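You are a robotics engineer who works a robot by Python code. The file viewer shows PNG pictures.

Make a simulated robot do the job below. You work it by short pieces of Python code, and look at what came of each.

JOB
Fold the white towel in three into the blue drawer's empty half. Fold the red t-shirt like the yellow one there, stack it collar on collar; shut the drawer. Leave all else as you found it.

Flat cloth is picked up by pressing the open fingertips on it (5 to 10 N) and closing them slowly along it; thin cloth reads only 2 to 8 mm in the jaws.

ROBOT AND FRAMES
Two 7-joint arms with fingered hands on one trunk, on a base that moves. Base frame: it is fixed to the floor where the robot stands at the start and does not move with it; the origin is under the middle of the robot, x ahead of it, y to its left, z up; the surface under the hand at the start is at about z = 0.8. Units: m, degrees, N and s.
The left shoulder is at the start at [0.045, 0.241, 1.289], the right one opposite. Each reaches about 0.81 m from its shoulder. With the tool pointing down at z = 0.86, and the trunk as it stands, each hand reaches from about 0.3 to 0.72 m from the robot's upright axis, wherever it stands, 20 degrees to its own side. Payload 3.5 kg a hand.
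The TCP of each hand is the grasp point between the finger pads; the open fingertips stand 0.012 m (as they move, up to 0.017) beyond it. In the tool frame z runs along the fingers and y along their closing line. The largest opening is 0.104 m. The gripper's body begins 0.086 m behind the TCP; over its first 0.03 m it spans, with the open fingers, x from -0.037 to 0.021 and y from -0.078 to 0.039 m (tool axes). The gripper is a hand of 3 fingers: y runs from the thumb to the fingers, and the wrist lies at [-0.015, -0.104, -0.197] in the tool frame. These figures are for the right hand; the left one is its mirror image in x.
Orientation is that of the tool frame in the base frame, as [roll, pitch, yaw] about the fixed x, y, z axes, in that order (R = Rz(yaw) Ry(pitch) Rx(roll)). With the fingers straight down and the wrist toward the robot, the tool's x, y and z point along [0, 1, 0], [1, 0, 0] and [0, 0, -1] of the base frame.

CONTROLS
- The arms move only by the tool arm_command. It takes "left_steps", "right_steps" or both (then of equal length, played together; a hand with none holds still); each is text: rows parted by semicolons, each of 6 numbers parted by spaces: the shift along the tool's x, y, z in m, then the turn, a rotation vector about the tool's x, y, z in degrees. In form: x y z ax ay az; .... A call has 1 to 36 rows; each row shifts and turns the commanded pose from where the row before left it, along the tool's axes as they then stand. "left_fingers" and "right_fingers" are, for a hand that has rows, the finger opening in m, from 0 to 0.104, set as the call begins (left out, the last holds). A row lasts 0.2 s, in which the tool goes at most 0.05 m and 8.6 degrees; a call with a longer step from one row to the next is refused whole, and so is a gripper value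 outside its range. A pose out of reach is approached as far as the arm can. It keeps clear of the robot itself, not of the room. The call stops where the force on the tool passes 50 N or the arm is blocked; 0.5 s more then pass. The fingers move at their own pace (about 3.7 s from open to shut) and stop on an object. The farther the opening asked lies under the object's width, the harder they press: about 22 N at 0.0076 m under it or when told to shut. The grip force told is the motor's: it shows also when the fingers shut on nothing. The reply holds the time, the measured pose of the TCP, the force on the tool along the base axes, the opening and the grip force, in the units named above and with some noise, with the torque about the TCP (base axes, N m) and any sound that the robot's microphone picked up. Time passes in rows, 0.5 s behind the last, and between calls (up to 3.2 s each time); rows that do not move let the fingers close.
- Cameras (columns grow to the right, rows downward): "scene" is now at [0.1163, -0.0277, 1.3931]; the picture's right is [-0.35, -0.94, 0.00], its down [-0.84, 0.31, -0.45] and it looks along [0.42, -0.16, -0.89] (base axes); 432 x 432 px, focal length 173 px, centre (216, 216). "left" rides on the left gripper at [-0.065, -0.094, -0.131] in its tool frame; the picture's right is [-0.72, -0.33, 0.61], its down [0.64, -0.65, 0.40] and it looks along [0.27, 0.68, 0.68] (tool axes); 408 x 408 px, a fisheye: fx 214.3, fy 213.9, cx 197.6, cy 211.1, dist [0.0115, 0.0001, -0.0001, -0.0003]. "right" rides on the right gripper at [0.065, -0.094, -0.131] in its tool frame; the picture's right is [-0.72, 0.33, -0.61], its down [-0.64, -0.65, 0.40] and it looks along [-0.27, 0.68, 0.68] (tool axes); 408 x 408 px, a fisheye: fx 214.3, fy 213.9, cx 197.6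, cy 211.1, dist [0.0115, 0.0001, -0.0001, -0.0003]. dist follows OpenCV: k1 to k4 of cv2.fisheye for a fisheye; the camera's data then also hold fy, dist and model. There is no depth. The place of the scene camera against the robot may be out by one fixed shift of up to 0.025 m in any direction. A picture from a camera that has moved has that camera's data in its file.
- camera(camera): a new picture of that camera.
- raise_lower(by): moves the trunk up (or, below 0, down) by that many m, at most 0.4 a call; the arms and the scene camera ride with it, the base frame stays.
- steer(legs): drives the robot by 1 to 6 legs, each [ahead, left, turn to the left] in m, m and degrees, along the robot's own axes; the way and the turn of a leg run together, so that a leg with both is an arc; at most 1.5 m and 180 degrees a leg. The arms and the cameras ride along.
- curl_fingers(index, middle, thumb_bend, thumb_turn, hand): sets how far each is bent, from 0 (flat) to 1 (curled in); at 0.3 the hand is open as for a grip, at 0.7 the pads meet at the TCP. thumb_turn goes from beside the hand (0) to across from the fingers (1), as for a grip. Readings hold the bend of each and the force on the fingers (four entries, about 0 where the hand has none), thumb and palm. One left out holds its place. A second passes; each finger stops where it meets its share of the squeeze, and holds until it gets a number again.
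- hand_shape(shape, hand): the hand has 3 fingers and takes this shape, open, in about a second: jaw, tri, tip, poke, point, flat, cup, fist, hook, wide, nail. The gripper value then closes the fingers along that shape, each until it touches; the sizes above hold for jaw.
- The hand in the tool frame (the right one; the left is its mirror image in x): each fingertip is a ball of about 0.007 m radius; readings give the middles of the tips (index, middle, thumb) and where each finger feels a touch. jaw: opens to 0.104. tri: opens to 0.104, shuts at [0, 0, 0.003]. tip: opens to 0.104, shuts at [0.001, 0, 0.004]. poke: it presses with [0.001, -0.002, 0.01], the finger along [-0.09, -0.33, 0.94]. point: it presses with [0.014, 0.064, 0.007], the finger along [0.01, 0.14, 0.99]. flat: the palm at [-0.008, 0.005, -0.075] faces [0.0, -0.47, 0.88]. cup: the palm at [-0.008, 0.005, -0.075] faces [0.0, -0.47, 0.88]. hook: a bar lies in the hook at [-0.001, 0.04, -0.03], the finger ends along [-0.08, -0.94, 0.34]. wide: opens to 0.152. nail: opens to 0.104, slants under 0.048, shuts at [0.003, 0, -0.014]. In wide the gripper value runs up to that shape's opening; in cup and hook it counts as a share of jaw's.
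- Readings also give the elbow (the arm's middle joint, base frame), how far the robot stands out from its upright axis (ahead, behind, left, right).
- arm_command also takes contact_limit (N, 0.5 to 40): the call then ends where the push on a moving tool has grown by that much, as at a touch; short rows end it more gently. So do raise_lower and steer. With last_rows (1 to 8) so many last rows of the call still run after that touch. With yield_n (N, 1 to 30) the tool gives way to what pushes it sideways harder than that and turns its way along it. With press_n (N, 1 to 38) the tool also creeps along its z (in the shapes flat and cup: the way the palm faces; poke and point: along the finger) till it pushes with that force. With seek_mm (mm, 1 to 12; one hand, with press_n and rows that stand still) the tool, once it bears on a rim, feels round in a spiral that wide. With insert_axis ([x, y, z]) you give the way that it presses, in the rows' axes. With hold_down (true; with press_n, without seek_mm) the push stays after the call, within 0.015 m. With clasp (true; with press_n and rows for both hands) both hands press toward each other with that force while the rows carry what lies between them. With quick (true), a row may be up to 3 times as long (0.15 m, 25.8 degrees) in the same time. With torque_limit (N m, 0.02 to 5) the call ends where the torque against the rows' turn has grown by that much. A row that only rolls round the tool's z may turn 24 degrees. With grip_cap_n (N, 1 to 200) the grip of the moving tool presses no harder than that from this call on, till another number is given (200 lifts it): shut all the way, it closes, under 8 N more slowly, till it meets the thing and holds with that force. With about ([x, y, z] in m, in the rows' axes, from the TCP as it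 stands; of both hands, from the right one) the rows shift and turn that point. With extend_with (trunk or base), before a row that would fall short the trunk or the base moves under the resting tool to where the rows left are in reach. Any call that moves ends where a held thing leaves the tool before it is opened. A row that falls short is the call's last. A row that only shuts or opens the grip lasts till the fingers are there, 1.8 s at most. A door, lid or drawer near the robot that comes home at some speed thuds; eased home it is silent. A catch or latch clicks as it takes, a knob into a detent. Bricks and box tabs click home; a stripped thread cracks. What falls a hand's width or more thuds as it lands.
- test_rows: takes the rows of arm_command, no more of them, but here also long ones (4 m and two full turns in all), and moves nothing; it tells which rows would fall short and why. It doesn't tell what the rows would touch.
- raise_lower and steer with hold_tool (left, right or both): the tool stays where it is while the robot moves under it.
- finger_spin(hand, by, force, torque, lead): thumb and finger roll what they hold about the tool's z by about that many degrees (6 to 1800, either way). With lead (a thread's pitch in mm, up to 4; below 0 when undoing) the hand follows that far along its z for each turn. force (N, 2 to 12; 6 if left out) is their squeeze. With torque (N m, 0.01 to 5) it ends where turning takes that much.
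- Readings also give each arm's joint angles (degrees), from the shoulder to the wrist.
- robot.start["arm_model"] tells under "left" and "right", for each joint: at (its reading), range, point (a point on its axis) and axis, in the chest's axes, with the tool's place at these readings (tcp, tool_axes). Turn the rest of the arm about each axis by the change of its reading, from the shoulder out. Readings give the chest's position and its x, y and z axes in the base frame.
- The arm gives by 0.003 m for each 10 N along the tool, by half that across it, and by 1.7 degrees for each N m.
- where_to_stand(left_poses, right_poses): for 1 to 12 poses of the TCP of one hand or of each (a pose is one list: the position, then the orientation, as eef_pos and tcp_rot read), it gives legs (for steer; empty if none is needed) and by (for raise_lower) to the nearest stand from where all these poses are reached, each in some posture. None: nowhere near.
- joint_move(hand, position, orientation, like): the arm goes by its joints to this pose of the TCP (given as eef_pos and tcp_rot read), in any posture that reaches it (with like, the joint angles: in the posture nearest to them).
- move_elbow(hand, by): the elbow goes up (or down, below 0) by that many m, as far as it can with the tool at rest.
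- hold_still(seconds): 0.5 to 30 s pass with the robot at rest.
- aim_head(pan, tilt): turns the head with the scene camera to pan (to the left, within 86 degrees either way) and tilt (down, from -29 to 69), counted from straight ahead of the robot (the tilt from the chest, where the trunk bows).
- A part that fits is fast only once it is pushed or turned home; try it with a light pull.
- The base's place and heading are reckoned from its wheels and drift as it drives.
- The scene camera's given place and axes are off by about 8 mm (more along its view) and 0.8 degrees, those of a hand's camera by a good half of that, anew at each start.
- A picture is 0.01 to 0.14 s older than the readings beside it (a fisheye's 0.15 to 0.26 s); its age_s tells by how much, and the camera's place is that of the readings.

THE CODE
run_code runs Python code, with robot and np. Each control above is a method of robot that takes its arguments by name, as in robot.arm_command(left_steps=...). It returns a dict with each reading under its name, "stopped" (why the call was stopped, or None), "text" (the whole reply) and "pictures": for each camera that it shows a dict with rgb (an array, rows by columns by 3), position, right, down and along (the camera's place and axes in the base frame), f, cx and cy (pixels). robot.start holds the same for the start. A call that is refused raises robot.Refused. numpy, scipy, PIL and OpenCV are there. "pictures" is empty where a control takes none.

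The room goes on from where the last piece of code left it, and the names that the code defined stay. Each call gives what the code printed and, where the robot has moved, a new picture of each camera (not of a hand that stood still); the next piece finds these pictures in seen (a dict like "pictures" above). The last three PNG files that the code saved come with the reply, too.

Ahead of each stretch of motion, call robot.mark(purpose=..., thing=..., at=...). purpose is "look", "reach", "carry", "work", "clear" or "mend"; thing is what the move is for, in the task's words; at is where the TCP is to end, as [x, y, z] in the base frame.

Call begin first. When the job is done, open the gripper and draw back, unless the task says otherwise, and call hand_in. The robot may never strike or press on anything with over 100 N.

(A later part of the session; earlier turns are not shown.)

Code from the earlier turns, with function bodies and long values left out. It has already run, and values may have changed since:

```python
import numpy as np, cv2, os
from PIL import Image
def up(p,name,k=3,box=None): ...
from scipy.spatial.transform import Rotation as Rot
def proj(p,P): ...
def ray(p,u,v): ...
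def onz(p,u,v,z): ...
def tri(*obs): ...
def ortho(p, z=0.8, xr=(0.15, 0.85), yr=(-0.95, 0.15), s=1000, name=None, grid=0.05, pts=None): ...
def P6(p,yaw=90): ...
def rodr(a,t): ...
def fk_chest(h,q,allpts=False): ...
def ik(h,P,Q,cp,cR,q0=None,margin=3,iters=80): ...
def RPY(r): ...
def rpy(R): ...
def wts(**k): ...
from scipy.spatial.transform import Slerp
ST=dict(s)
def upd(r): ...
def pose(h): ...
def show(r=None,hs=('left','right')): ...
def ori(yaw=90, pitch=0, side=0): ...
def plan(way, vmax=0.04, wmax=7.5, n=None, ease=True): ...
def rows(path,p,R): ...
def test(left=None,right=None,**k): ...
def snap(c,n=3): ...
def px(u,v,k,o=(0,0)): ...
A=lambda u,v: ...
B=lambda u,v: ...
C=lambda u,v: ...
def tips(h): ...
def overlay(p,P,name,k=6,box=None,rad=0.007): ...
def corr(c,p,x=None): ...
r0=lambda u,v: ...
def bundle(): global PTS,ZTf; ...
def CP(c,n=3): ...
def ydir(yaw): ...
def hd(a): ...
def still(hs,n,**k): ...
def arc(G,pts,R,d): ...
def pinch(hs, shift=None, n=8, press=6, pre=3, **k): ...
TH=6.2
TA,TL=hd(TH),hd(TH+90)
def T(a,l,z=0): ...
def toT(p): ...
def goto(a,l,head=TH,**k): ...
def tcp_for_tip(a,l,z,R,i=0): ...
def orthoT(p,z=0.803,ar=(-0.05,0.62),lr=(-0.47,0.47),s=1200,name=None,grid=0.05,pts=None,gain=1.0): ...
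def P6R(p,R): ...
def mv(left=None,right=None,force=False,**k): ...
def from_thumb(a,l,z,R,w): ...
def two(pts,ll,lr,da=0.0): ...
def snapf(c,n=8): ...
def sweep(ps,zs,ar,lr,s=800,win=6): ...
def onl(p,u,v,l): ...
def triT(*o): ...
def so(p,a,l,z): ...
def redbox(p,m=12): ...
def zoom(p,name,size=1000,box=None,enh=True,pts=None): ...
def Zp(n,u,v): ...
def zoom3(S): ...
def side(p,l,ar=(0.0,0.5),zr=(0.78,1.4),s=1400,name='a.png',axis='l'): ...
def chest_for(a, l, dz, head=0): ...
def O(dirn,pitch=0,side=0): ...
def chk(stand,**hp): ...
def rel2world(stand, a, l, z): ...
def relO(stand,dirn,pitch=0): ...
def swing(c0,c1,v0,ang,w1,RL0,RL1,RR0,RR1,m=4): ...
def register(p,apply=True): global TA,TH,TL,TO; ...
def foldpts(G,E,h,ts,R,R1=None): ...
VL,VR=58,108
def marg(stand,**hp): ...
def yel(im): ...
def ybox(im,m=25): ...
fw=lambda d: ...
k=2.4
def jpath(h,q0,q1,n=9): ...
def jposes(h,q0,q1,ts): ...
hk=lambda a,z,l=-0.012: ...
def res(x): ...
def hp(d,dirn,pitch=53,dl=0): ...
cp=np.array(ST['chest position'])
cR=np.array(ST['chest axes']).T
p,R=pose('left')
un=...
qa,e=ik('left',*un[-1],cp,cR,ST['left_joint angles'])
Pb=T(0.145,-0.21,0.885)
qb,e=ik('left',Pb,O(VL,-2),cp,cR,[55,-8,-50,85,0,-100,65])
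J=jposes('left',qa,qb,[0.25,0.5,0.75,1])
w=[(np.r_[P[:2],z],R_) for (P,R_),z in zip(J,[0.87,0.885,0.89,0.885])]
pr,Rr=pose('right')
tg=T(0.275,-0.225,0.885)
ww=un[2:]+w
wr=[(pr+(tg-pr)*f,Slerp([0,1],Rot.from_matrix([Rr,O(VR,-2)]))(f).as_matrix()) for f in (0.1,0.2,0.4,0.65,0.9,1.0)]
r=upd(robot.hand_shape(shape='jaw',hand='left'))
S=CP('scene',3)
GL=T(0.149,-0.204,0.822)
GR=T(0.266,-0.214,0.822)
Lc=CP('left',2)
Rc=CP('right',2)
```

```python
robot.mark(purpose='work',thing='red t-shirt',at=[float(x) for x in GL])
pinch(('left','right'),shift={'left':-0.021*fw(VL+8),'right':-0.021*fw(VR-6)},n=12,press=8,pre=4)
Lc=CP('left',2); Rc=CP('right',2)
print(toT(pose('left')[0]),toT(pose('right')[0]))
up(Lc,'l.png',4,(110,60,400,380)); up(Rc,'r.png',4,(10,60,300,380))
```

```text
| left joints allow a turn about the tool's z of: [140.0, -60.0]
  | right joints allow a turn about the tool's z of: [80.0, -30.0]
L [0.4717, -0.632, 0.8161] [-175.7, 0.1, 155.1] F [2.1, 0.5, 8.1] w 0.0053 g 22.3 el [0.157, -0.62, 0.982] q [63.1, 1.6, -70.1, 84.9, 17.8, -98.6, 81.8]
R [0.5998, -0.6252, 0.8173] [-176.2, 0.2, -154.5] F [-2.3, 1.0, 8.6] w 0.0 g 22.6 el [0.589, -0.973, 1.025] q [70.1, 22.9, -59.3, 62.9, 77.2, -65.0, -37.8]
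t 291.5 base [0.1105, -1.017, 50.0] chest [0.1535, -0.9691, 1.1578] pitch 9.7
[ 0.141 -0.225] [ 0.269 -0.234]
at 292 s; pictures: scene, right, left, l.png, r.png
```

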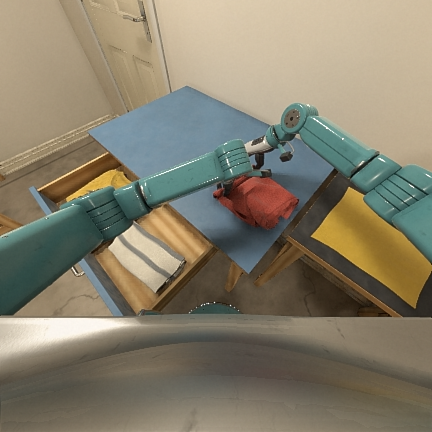

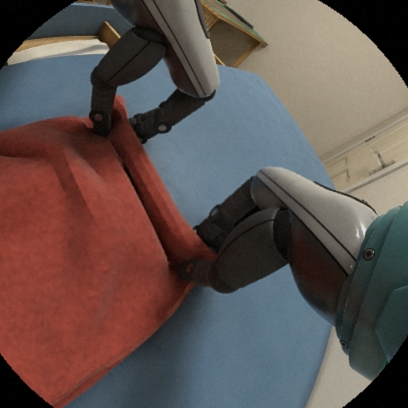

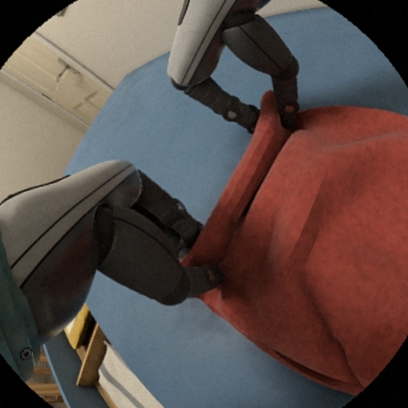

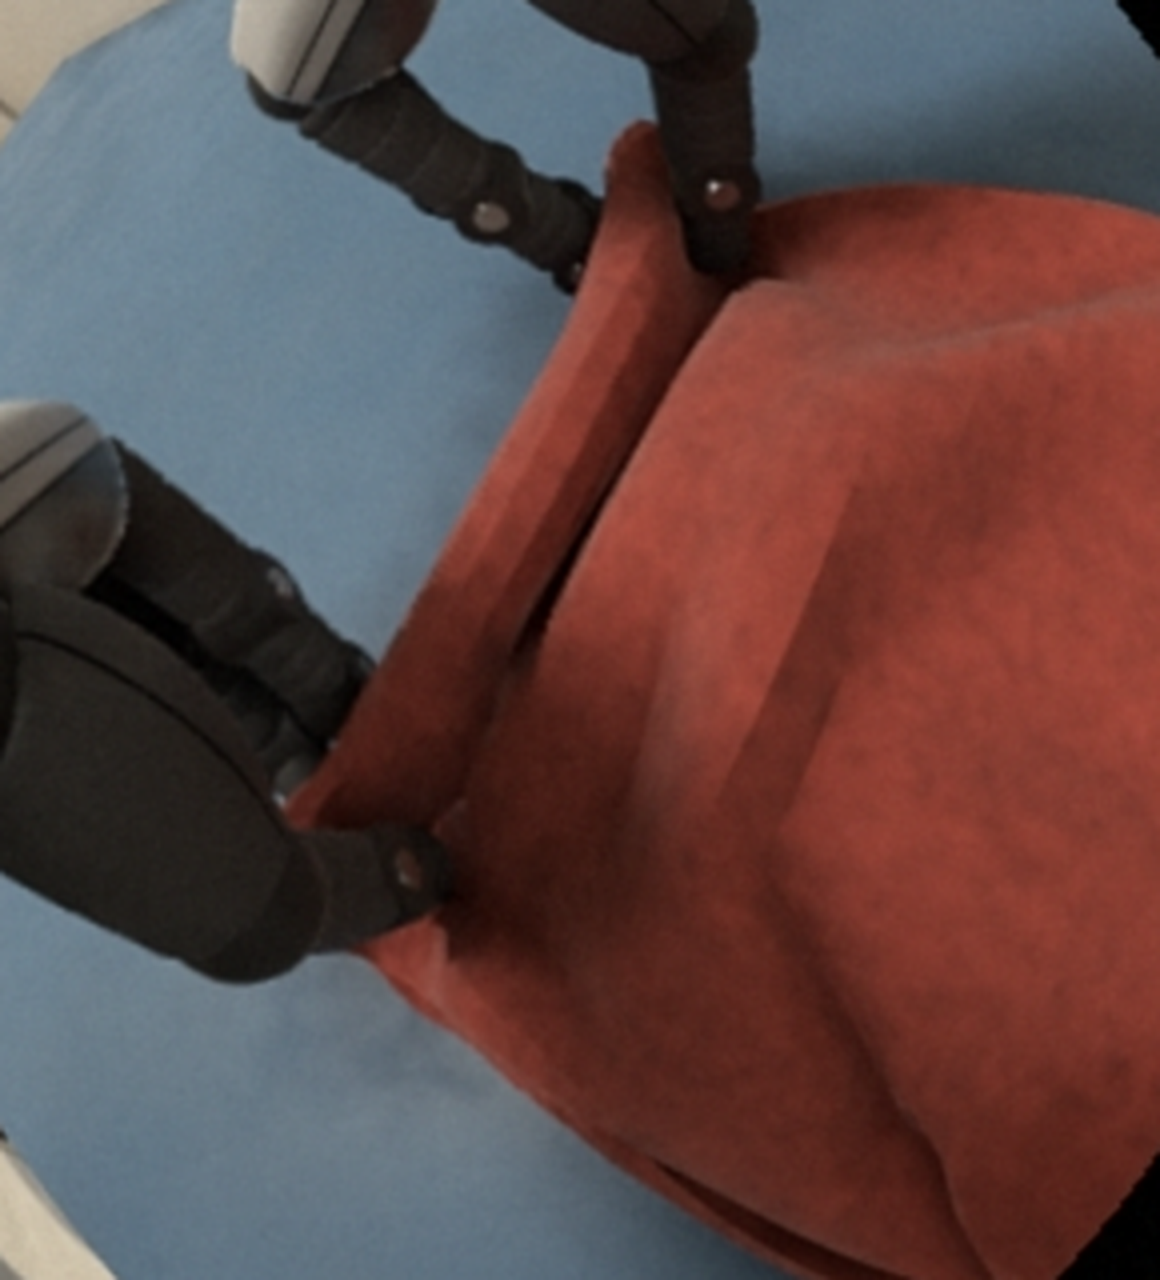

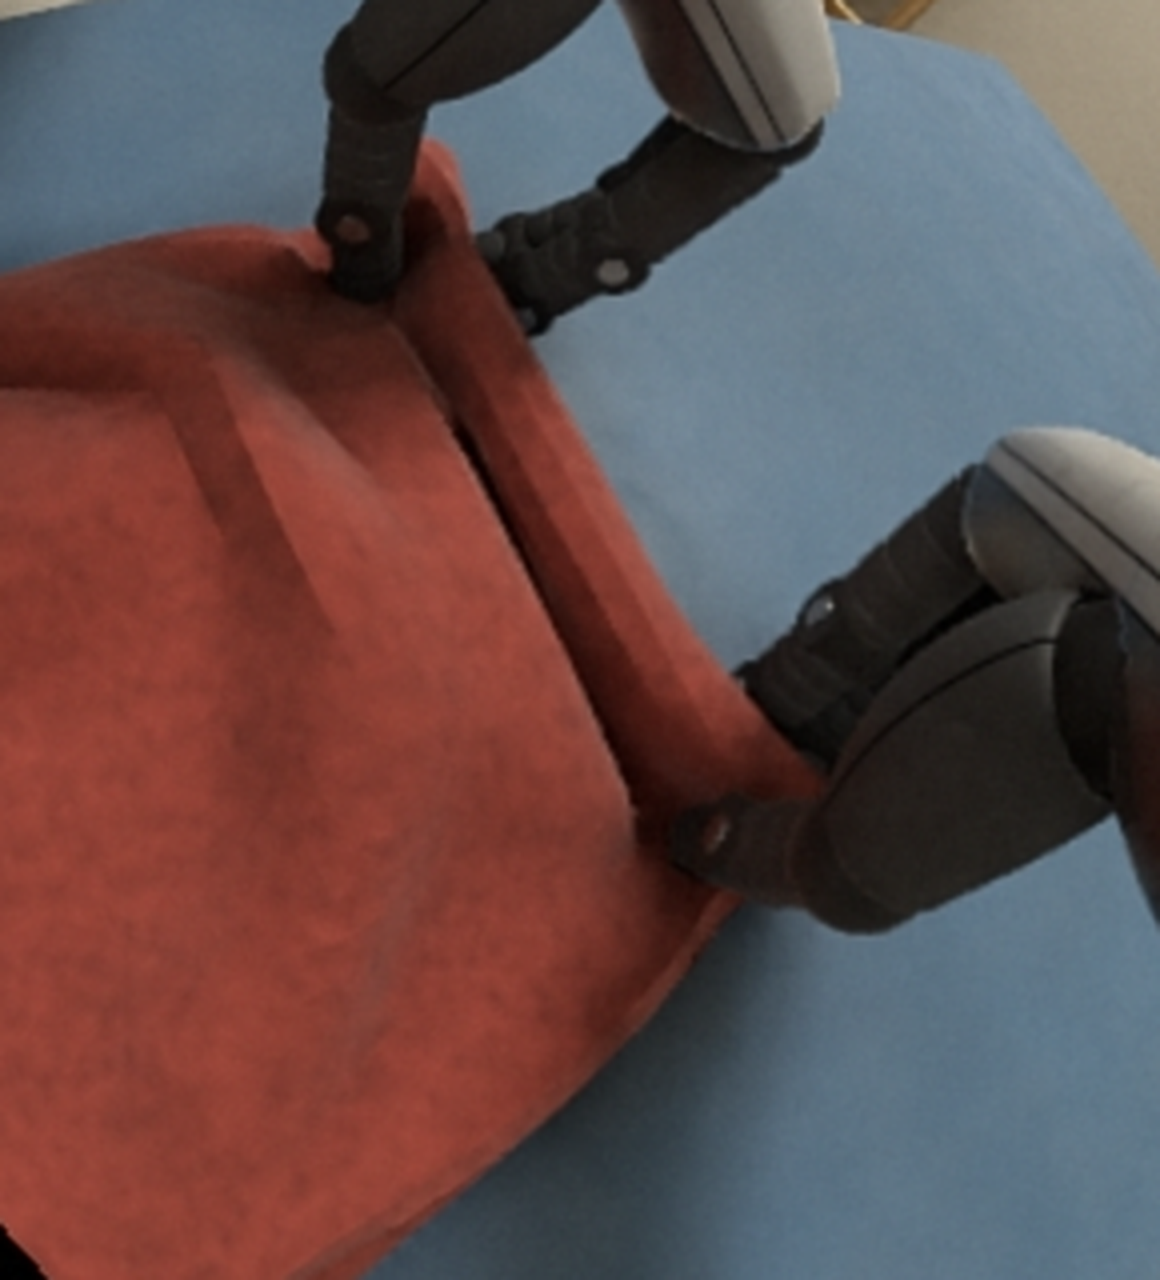

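```python
pl_,pr_=pose('left')[0],pose('right')[0]; dv=pr_-pl_; HW=np.linalg.norm(dv[:2])/2; F0=np.degrees(np.arctan2(dv[1],dv[0]))+90-TH; print(HW,F0)
dL,dR=VL-F0,VR-F0
def pair(a,l,z,f,pitch=0):
    c=T(a,l,z); s=hd(TH+f+90)*HW
    # pitch about the line between the hands, so that the held edge is not twisted
    Rp=Rot.from_rotvec(-np.radians(pitch)*hd(TH+f+90)).as_matrix()
    return dict(left=(c+s,Rp@O(f+dL,-4)),right=(c-s,Rp@O(f+dR,-4)))
def pw(*ps): return dict(left=[p['left'] for p in ps],right=[p['right'] for p in ps])
print(pair(0,0,1,0,20)['left'][1][:,2].round(2))
hg=ST['robot x, y, heading'][2]-TH
for dz in (0,0.04):
    chk((-0.265,-0.562,dz,hg),**pair(0.205,-0.23,0.816+0.133+dz,F0))
    chk((-0.265,-0.562,dz,hg),**pair(0.19,-0.23,1.03,F0-5))
    chk((-0.265,-0.562,dz,hg),**pair(0.125,-0.2,1.06,hg,8))
    for a,z,p in ((-0.04,0.95,4),(-0.12,0.83,18),(-0.21,0.75,28)):
        chk((-0.59,0.175,dz,0),**pair(a,0.175,z,0,p))
```

```text
0.06414017851549837 85.89035302739978
[ 0.28  0.07 -0.96]
(-0.265, -0.562, 0, np.float64(42.85174286856937)) l ok  q[44, -12, -43, 74, -9, -94, 57] elz 1.08 | r ok  q[66, 11, -44, 42, 68, -70, -51] elz 1.16
(-0.265, -0.562, 0, np.float64(42.85174286856937)) l ok  q[50, -9, -42, 86, -2, -106, 51] elz 1.10 | r ok  q[66, 16, -41, 62, 63, -80, -32] elz 1.17
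(-0.265, -0.562, 0, np.float64(42.85174286856937)) l ok  q[51, 14, -39, 103, 28, -91, 18] elz 1.10 | r ok  q[50, 13, -39, 104, 23, -93, 23] elz 1.10
(-0.59, 0.175, 0, 0) l ok  q[45, 14, -43, 88, 26, -75, 15] elz 1.08 | r ok  q[44, 12, -42, 89, 22, -77, 20] elz 1.07
(-0.59, 0.175, 0, 0) l ok  q[20, 19, -49, 97, -4, -51, 27] elz 1.01 | r ok  q[18, 18, -48, 97, -9, -53, 33] elz 1.01
(-0.59, 0.175, 0, 0) l ok  q[-3, 16, -44, 91, -45, -30, 48] elz 0.99 | r ok  q[-4, 14, -43, 91, -51, -32, 55] elz 0.99
(-0.265, -0.562, 0.04, np.float64(42.85174286856937)) l ok  q[44, -12, -43, 72, -9, -93, 57] elz 1.12 | r ok  q[66, 10, -44, 38, 68, -69, -53] elz 1.21
(-0.265, -0.562, 0.04, np.float64(42.85174286856937)) l ok  q[46, -9, -43, 82, -3, -99, 52] elz 1.13 | r ok  q[63, 15, -43, 57, 64, -74, -36] elz 1.20
(-0.265, -0.562, 0.04, np.float64(42.85174286856937)) l ok  q[46, 15, -41, 100, 26, -84, 18] elz 1.13 | r ok  q[45, 14, -40, 101, 21, -86, 23] elz 1.12
(-0.59, 0.175, 0.04, 0) l ok  q[42, 13, -44, 82, 25, -67, 14] elz 1.11 | r ok  q[41, 12, -43, 83, 20, -69, 20] elz 1.11
(-0.59, 0.175, 0.04, 0) l ok  q[18, 17, -49, 88, -6, -43, 28] elz 1.05 | r ok  q[17, 15, -47, 88, -12, -45, 35] elz 1.05
(-0.59, 0.175, 0.04, 0) l ok  q[-5, 8, -37, 79, -57, -20, 53] elz 1.03 | r ok  q[-5, 7, -36, 78, -64, -22, 63] elz 1.03
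at 292 s; pictures: none, as the robot has not moved
```

```python
robot.mark(purpose='carry',thing='red t-shirt',at=[float(x) for x in T(0.125,-0.2,1.06)])
r=mv(**pw(pair(0.205,-0.232,0.845,F0),pair(0.203,-0.24,0.885,F0)),vmax=0.02,quiet=True); print(r['stopped'],ST['left_grip_width'],ST['right_grip_width'])
r=upd(robot.raise_lower(by=0.135)); show(r)
S=CP('scene',2); Lc=CP('left',2); Rc=CP('right',2)
up(Lc,'l.png',2.4); up(Rc,'r.png',2.4); up(S,'o.png',5,(150,110,340,290))
```

```text
None 0.0 0.0
L [0.4716, -0.6432, 1.0145] [-176.1, -0.1, 155.1] F [2.8, 0.1, -0.3] w 0.0 g 21.7 el [0.163, -0.697, 1.108] q [51.4, -9.8, -47.9, 81.5, -0.6, -105.2, 60.9]
R [0.6007, -0.6369, 1.0138] [-176.0, -0.3, -154.9] F [-3.1, -0.9, -0.1] w 0.0 g 21.4 el [0.549, -0.968, 1.171] q [65.7, 15.0, -39.4, 55.9, 64.8, -79.7, -42.4]
t 295.4 base [0.1105, -1.017, 50.0] chest [0.1314, -0.9959, 1.2931] pitch 3.9
at 296 s; pictures: scene, right, left, l.png, r.png, o.png
```

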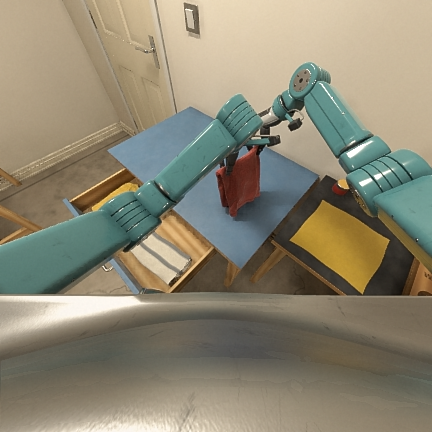

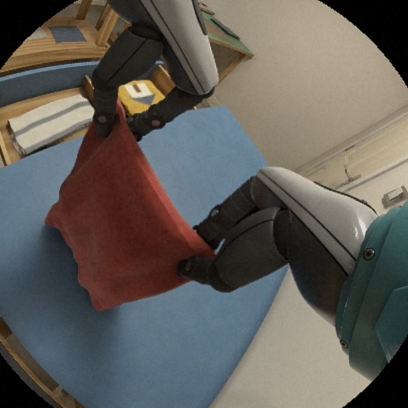

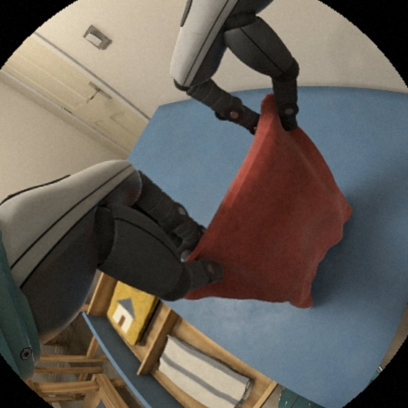

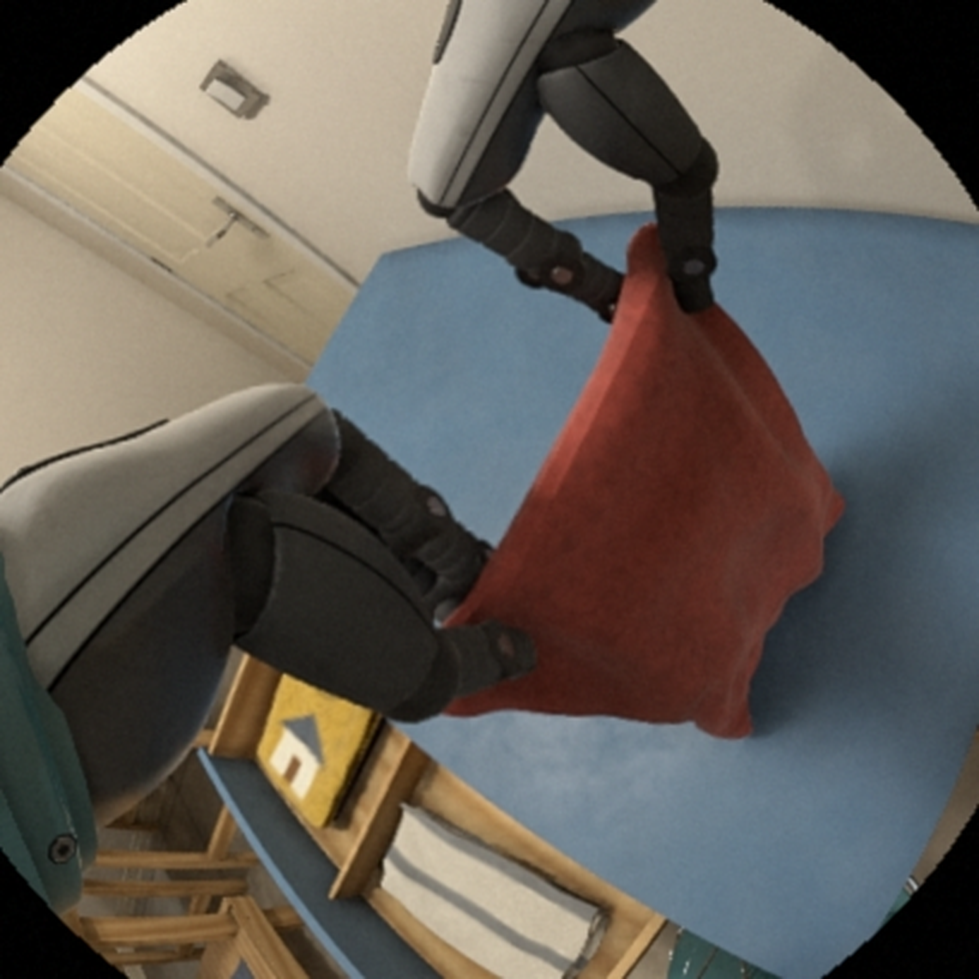

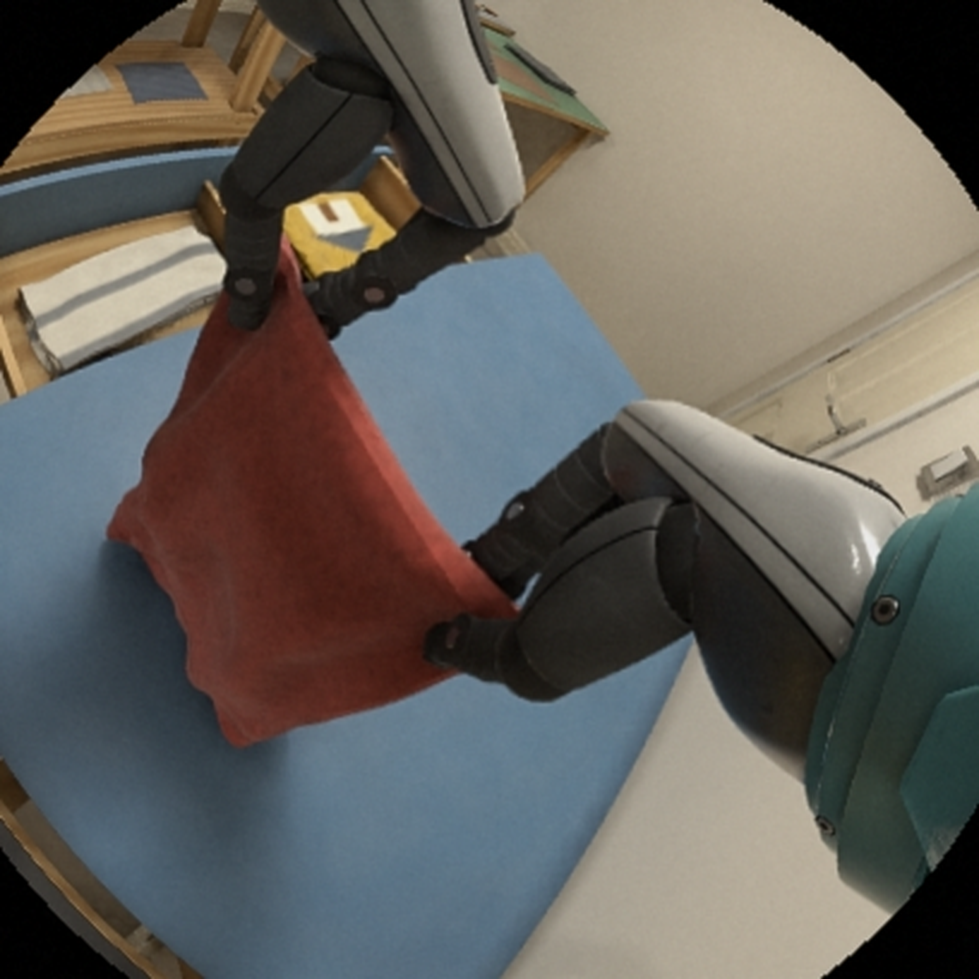

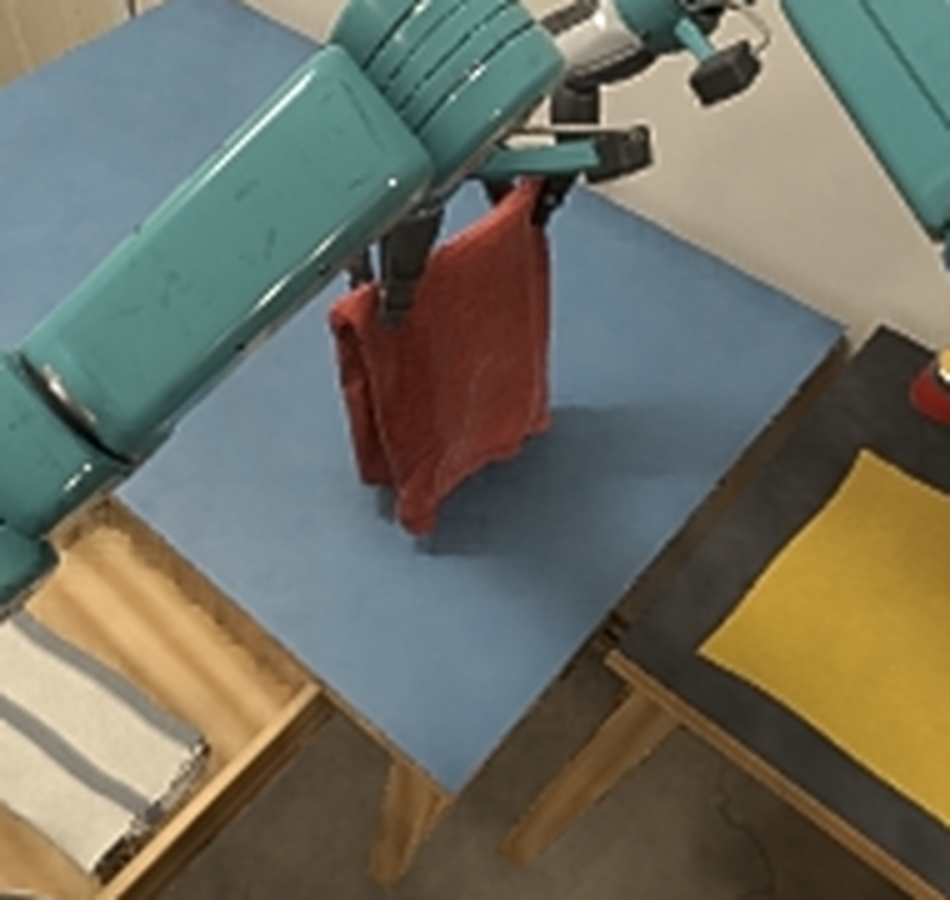

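```python
HW-=0.001
r=mv(**pw(pair(0.195,-0.237,1.045,F0-5),pair(0.125,-0.205,1.06,hg,4)),vmax=0.025,wmax=5)
S=CP('scene',2); Lc=CP('left',2); Rc=CP('right',2)
A=[orthoT(p,0.0,(-2.0,0.3),(-1.2,1.2),200,'t%d.png'%i,grid=0.25) for i,p in enumerate((S,Lc,Rc))]
Image.fromarray(np.hstack([np.array(Image.open('t%d.png'%i)) for i in range(3)])).save('o.png')
up(S,'l.png',2.4)
```

```text
| left joints allow a turn about the tool's z of: [110.0, -90.0]
  | right joints allow a turn about the tool's z of: [130.0, -110.0]
L [0.4034, -0.5742, 1.0607] [-179.4, -1.9, 112.3] F [1.1, -1.5, 0.0] w 0.0 g 21.6 el [0.048, -0.569, 1.156] q [62.7, 23.5, -55.0, 101.8, 42.1, -84.7, 31.7]
R [0.5016, -0.6543, 1.0623] [-179.6, 1.9, 162.0] F [-1.1, 1.1, -0.6] w 0.0 g 21.8 el [0.534, -0.991, 1.122] q [55.2, 16.1, -44.4, 101.9, 31.1, -93.2, 28.8]
t 298.7 base [0.1105, -1.017, 50.0] chest [0.131, -0.9959, 1.292] pitch 4.0
at 299 s; pictures: scene, right, left, t2.png, o.png, l.png
```

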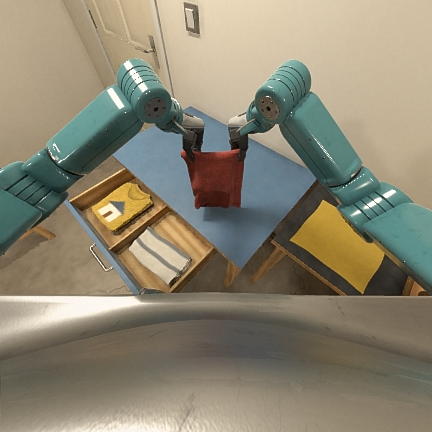

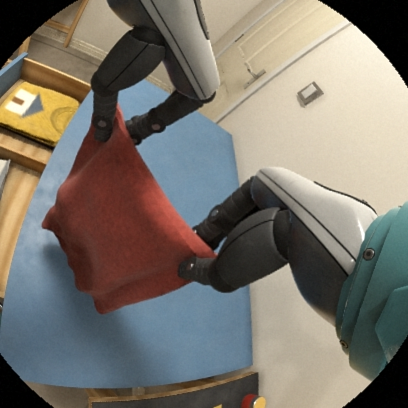

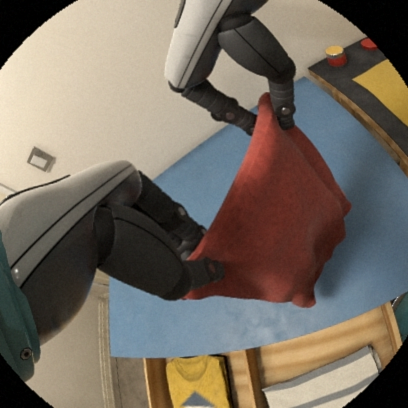

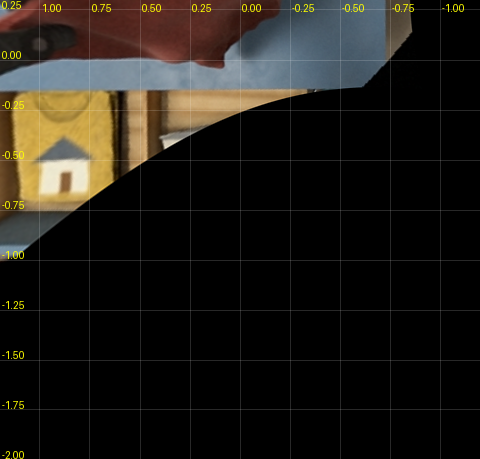

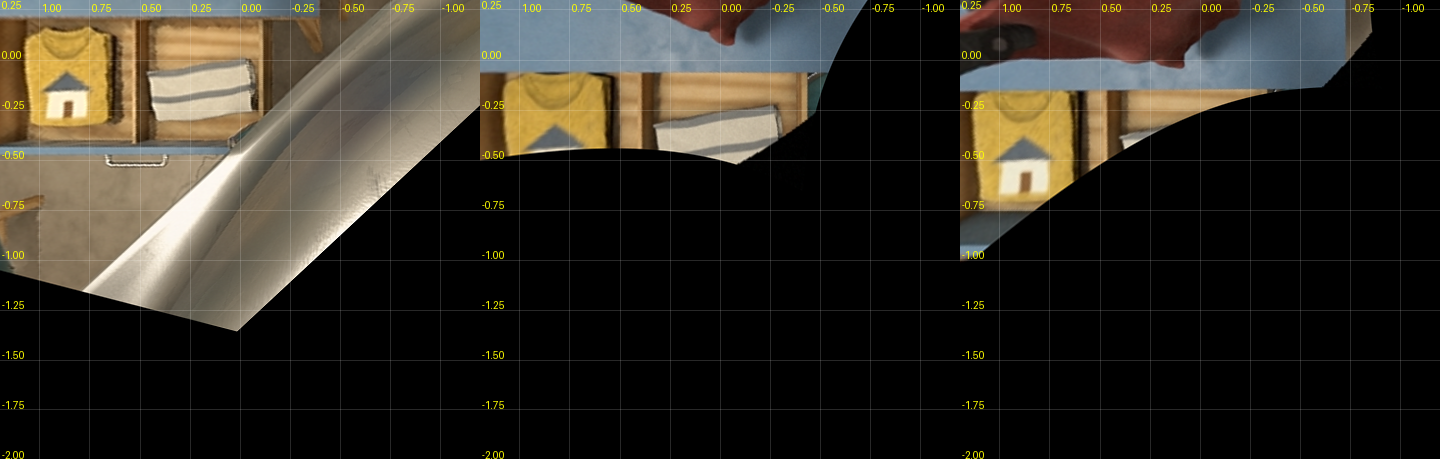

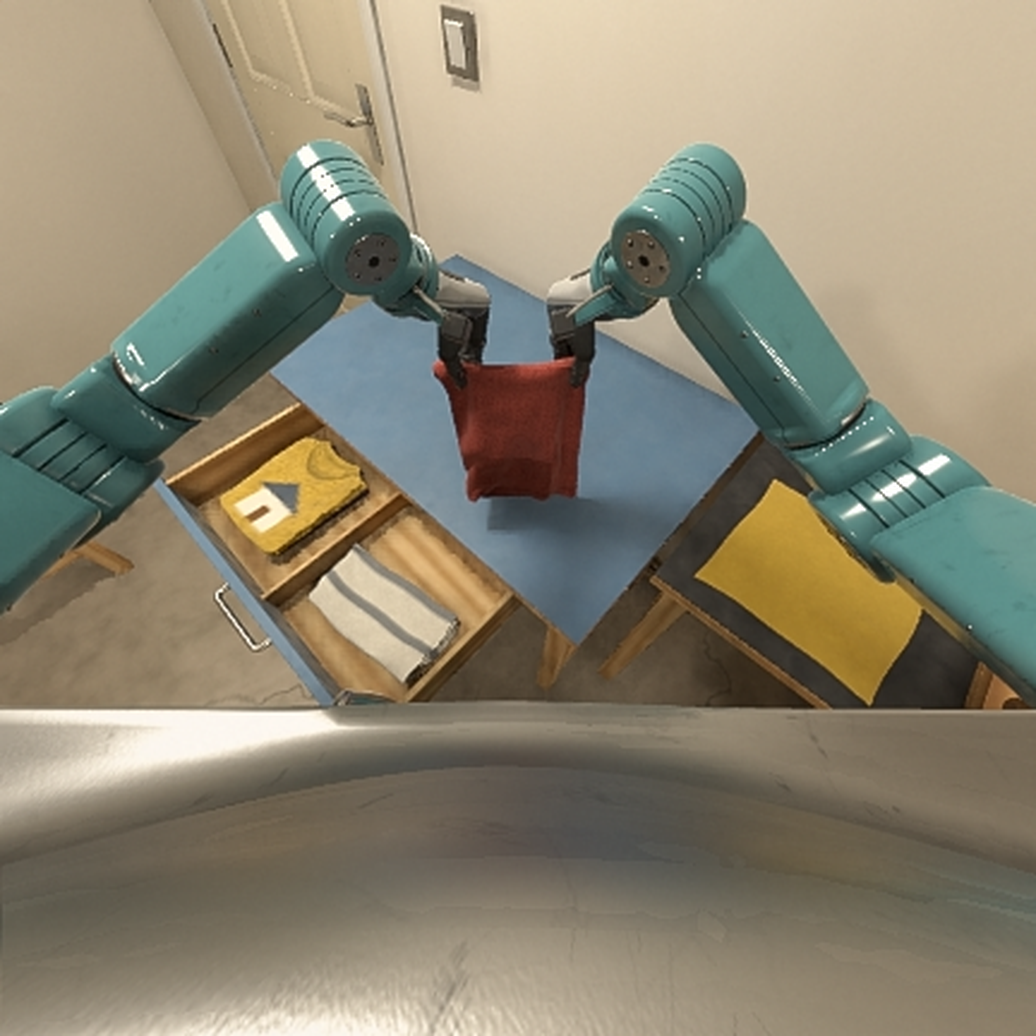

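```python
def leg(p0,h0,p1,h1):
    d=(p1-p0)[:2]; dh=h1-h0; m=np.radians(h0+dh/2); c=1 if abs(dh)<1e-3 else np.radians(dh/2)/np.sin(np.radians(dh/2))
    return [float(c*(d[0]*np.cos(m)+d[1]*np.sin(m))),float(c*(-d[0]*np.sin(m)+d[1]*np.cos(m))),float(dh)]
x,y,h0=ST['robot x, y, heading']; P0=np.array([x,y,0]); P1=T(-0.55,-0.53); P2=T(-0.60,0.18)
robot.mark(purpose='carry',thing='red t-shirt',at=[float(v) for v in T(-0.07,0.18,1.06)])
r=upd(robot.steer(legs=[leg(P0,h0,P1,h0-10),leg(P1,h0-10,P2,TH)])); show(r)
S=CP('scene',4); Lc=CP('left',3); Rc=CP('right',3)
register(S); print(toT(ST['robot x, y, heading']),ST['robot x, y, heading'][2]-TH,toT(pose('left')[0]),toT(pose('right')[0]))
up(S,'o.png',2.4); up(Lc,'l.png',2.4); up(Rc,'r.png',2.4)
```

```text
L [0.2057, -0.2018, 1.061] [-179.4, -1.9, 69.9] F [-0.6, -2.0, 0.1] w 0.0 g 22.6 el [-0.052, 0.043, 1.157] q [62.8, 23.4, -55.0, 101.6, 42.0, -84.7, 31.7]
R [0.2235, -0.3275, 1.0624] [-179.6, 1.9, 119.5] F [-0.5, 2.2, -0.4] w 0.0 g 22.4 el [0.019, -0.597, 1.122] q [55.2, 16.2, -44.3, 101.9, 31.2, -93.2, 28.7]
t 304.4 base [-0.3082, -0.3308, 7.2] chest [-0.2808, -0.3281, 1.292] pitch 3.9
table shift [-0.0093  0.0026] turn 0.41 n [13, 21] mad 0.0006
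[-0.585  0.173] -0.36078909566103334 [-0.059  0.233] [-0.057  0.106]
at 305 s; pictures: scene, right, left, o.png, l.png, r.png
```

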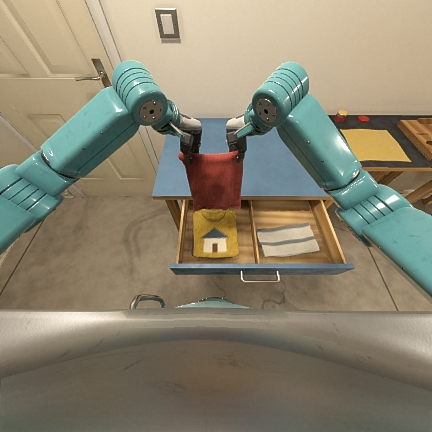

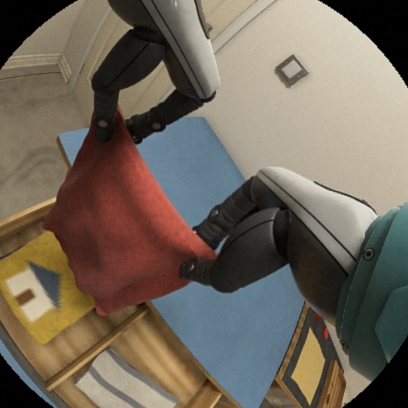

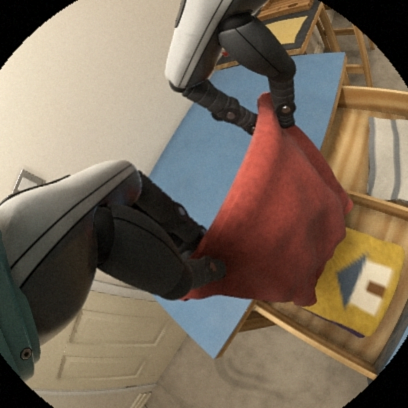

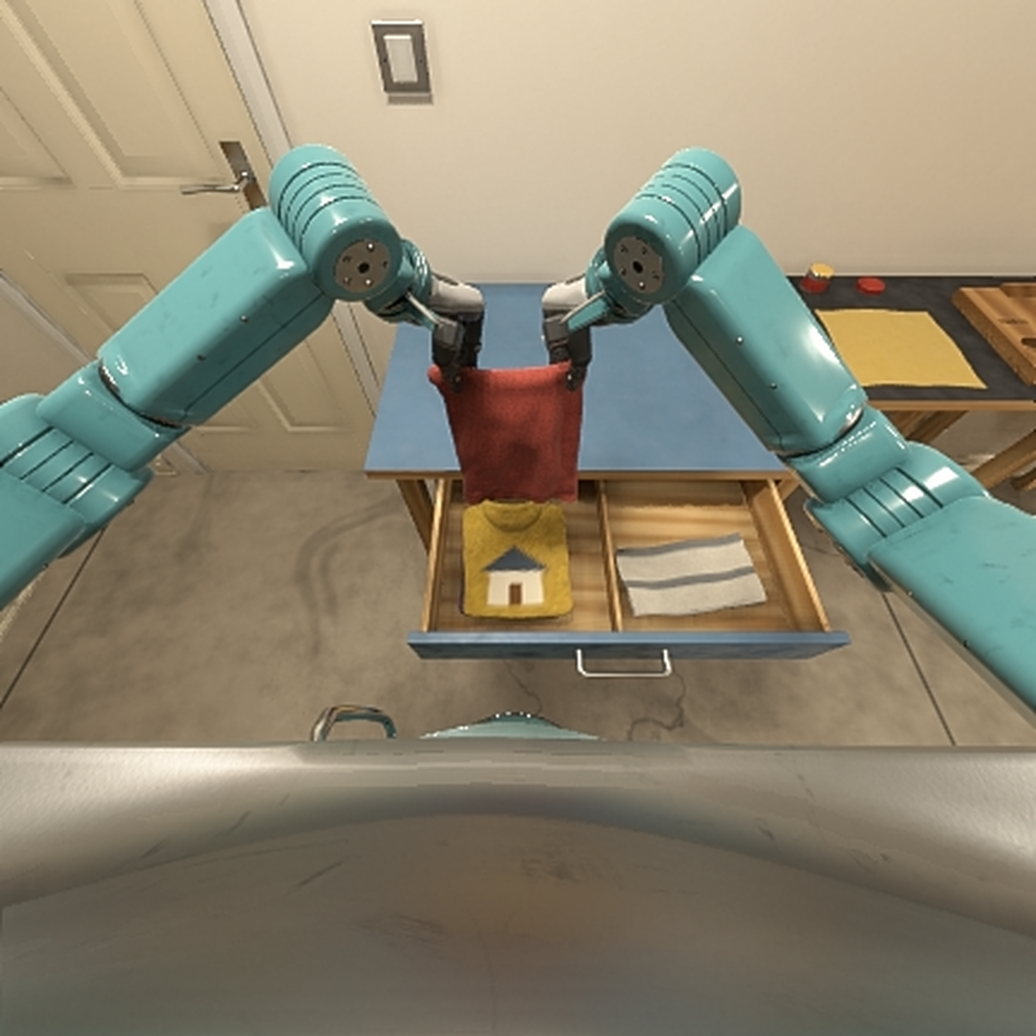

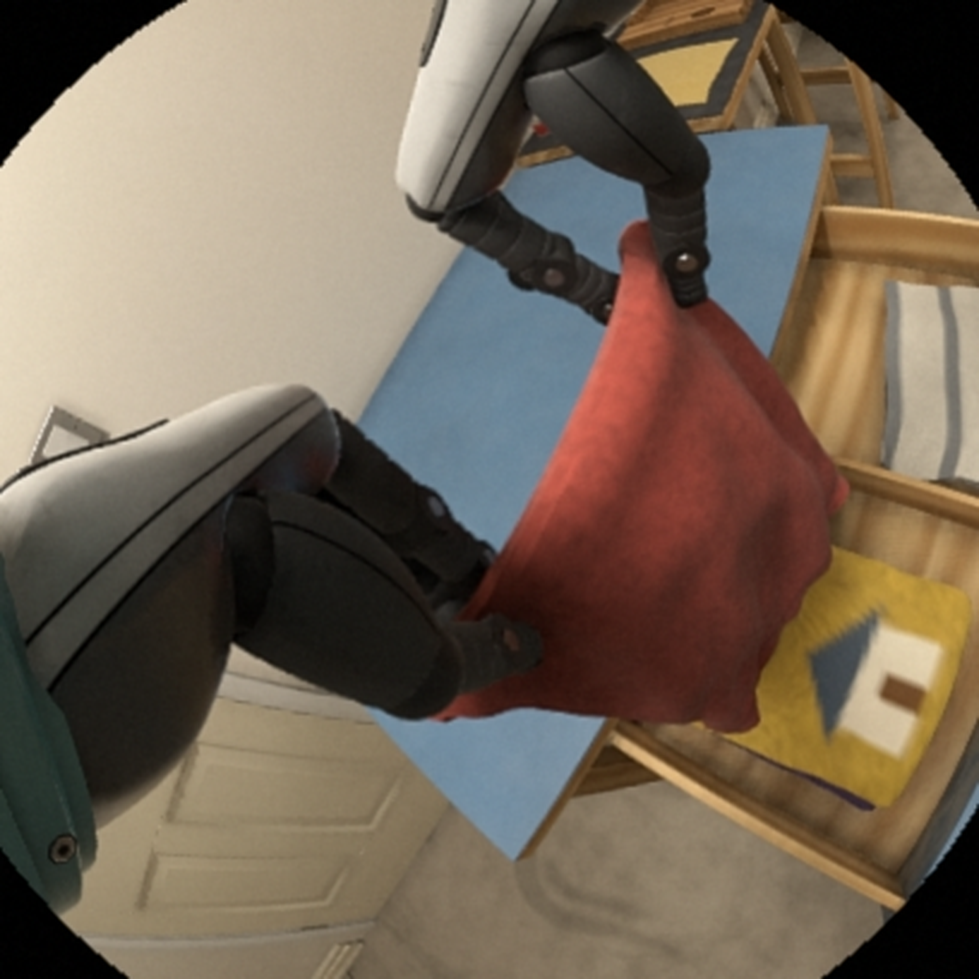

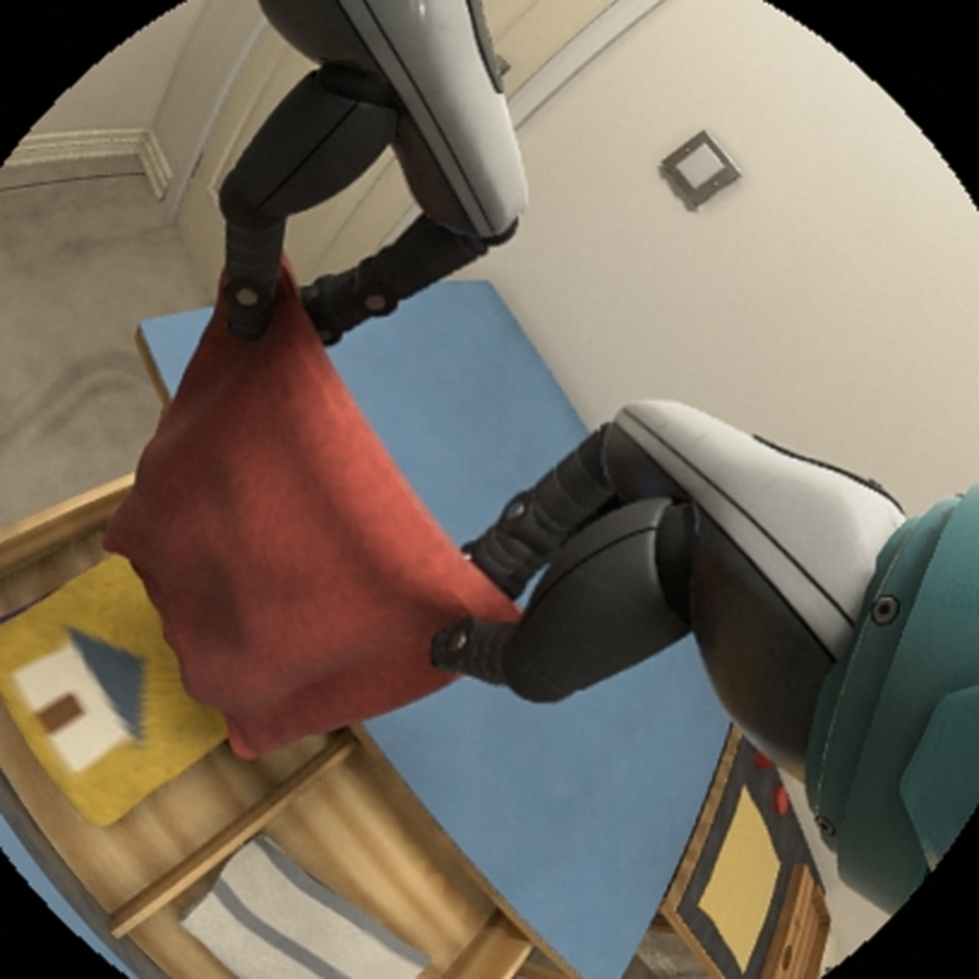

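```python
print('roof L',triT((Lc,830/k,742/k),(Rc,68/k,627/k),(S,483/k,571/k)))
print('roof R',triT((Lc,879/k,609/k),(Rc,145/k,748/k),(S,547/k,569/k)))
print('roof top',triT((Lc,809/k,660/k),(Rc,144/k,665/k),(S,515/k,547/k)))
print('house bl',triT((Lc,901/k,757/k),(Rc,12/k,675/k),(S,487/k,607/k)),'br',triT((Lc,942/k,643/k),(Rc,76/k,773/k),(S,543/k,605/k)))
print('table corner',triT((Lc,515/k,860/k),(Rc,139/k,325/k),(S,366/k,470/k)))
print('hem corner L',triT((Lc,752/k,728/k),(Rc,106/k,547/k)),'R',triT((Lc,848/k,490/k),(Rc,245/k,757/k)))
for p,n in ((Lc,'l.png'),(Rc,'r.png'),(S,'o.png')): orthoT(p,0.716,(-0.34,0.06),(-0.03,0.36),2200,n,grid=0.02)
```

```text
roof L (array([-0.159,  0.229]), np.float64(0.704), [[-1.4, -2.1], [-2.2, -0.1], [-0.0, 0.1]])
roof R (array([-0.152,  0.108]), np.float64(0.696), [[-0.9, -1.5], [-2.2, -1.4], [0.7, 0.1]])
roof top (array([-0.11,  0.17]), np.float64(0.7), [[-0.2, -2.9], [-1.7, -1.8], [-0.0, 0.4]])
house bl (array([-0.226,  0.217]), np.float64(0.7), [[-1.3, -0.7], [-1.7, -0.4], [0.5, 0.1]]) br (array([-0.22 ,  0.118]), np.float64(0.696), [[-1.2, 0.1], [-1.3, 0.3], [0.5, -0.1]])
table corner (array([0.003, 0.446]), np.float64(0.793), [[0.1, -1.6], [-0.6, -1.1], [-0.0, 0.3]])
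hem corner L (array([-0.111,  0.242]), np.float64(0.826), [[-0.9, -0.6], [-1.0, 0.4]]) R (array([-0.108,  0.073]), np.float64(0.845), [[-2.2, -1.3], [-2.3, 1.1]])
at 305 s; pictures: l.png, r.png, o.png
```

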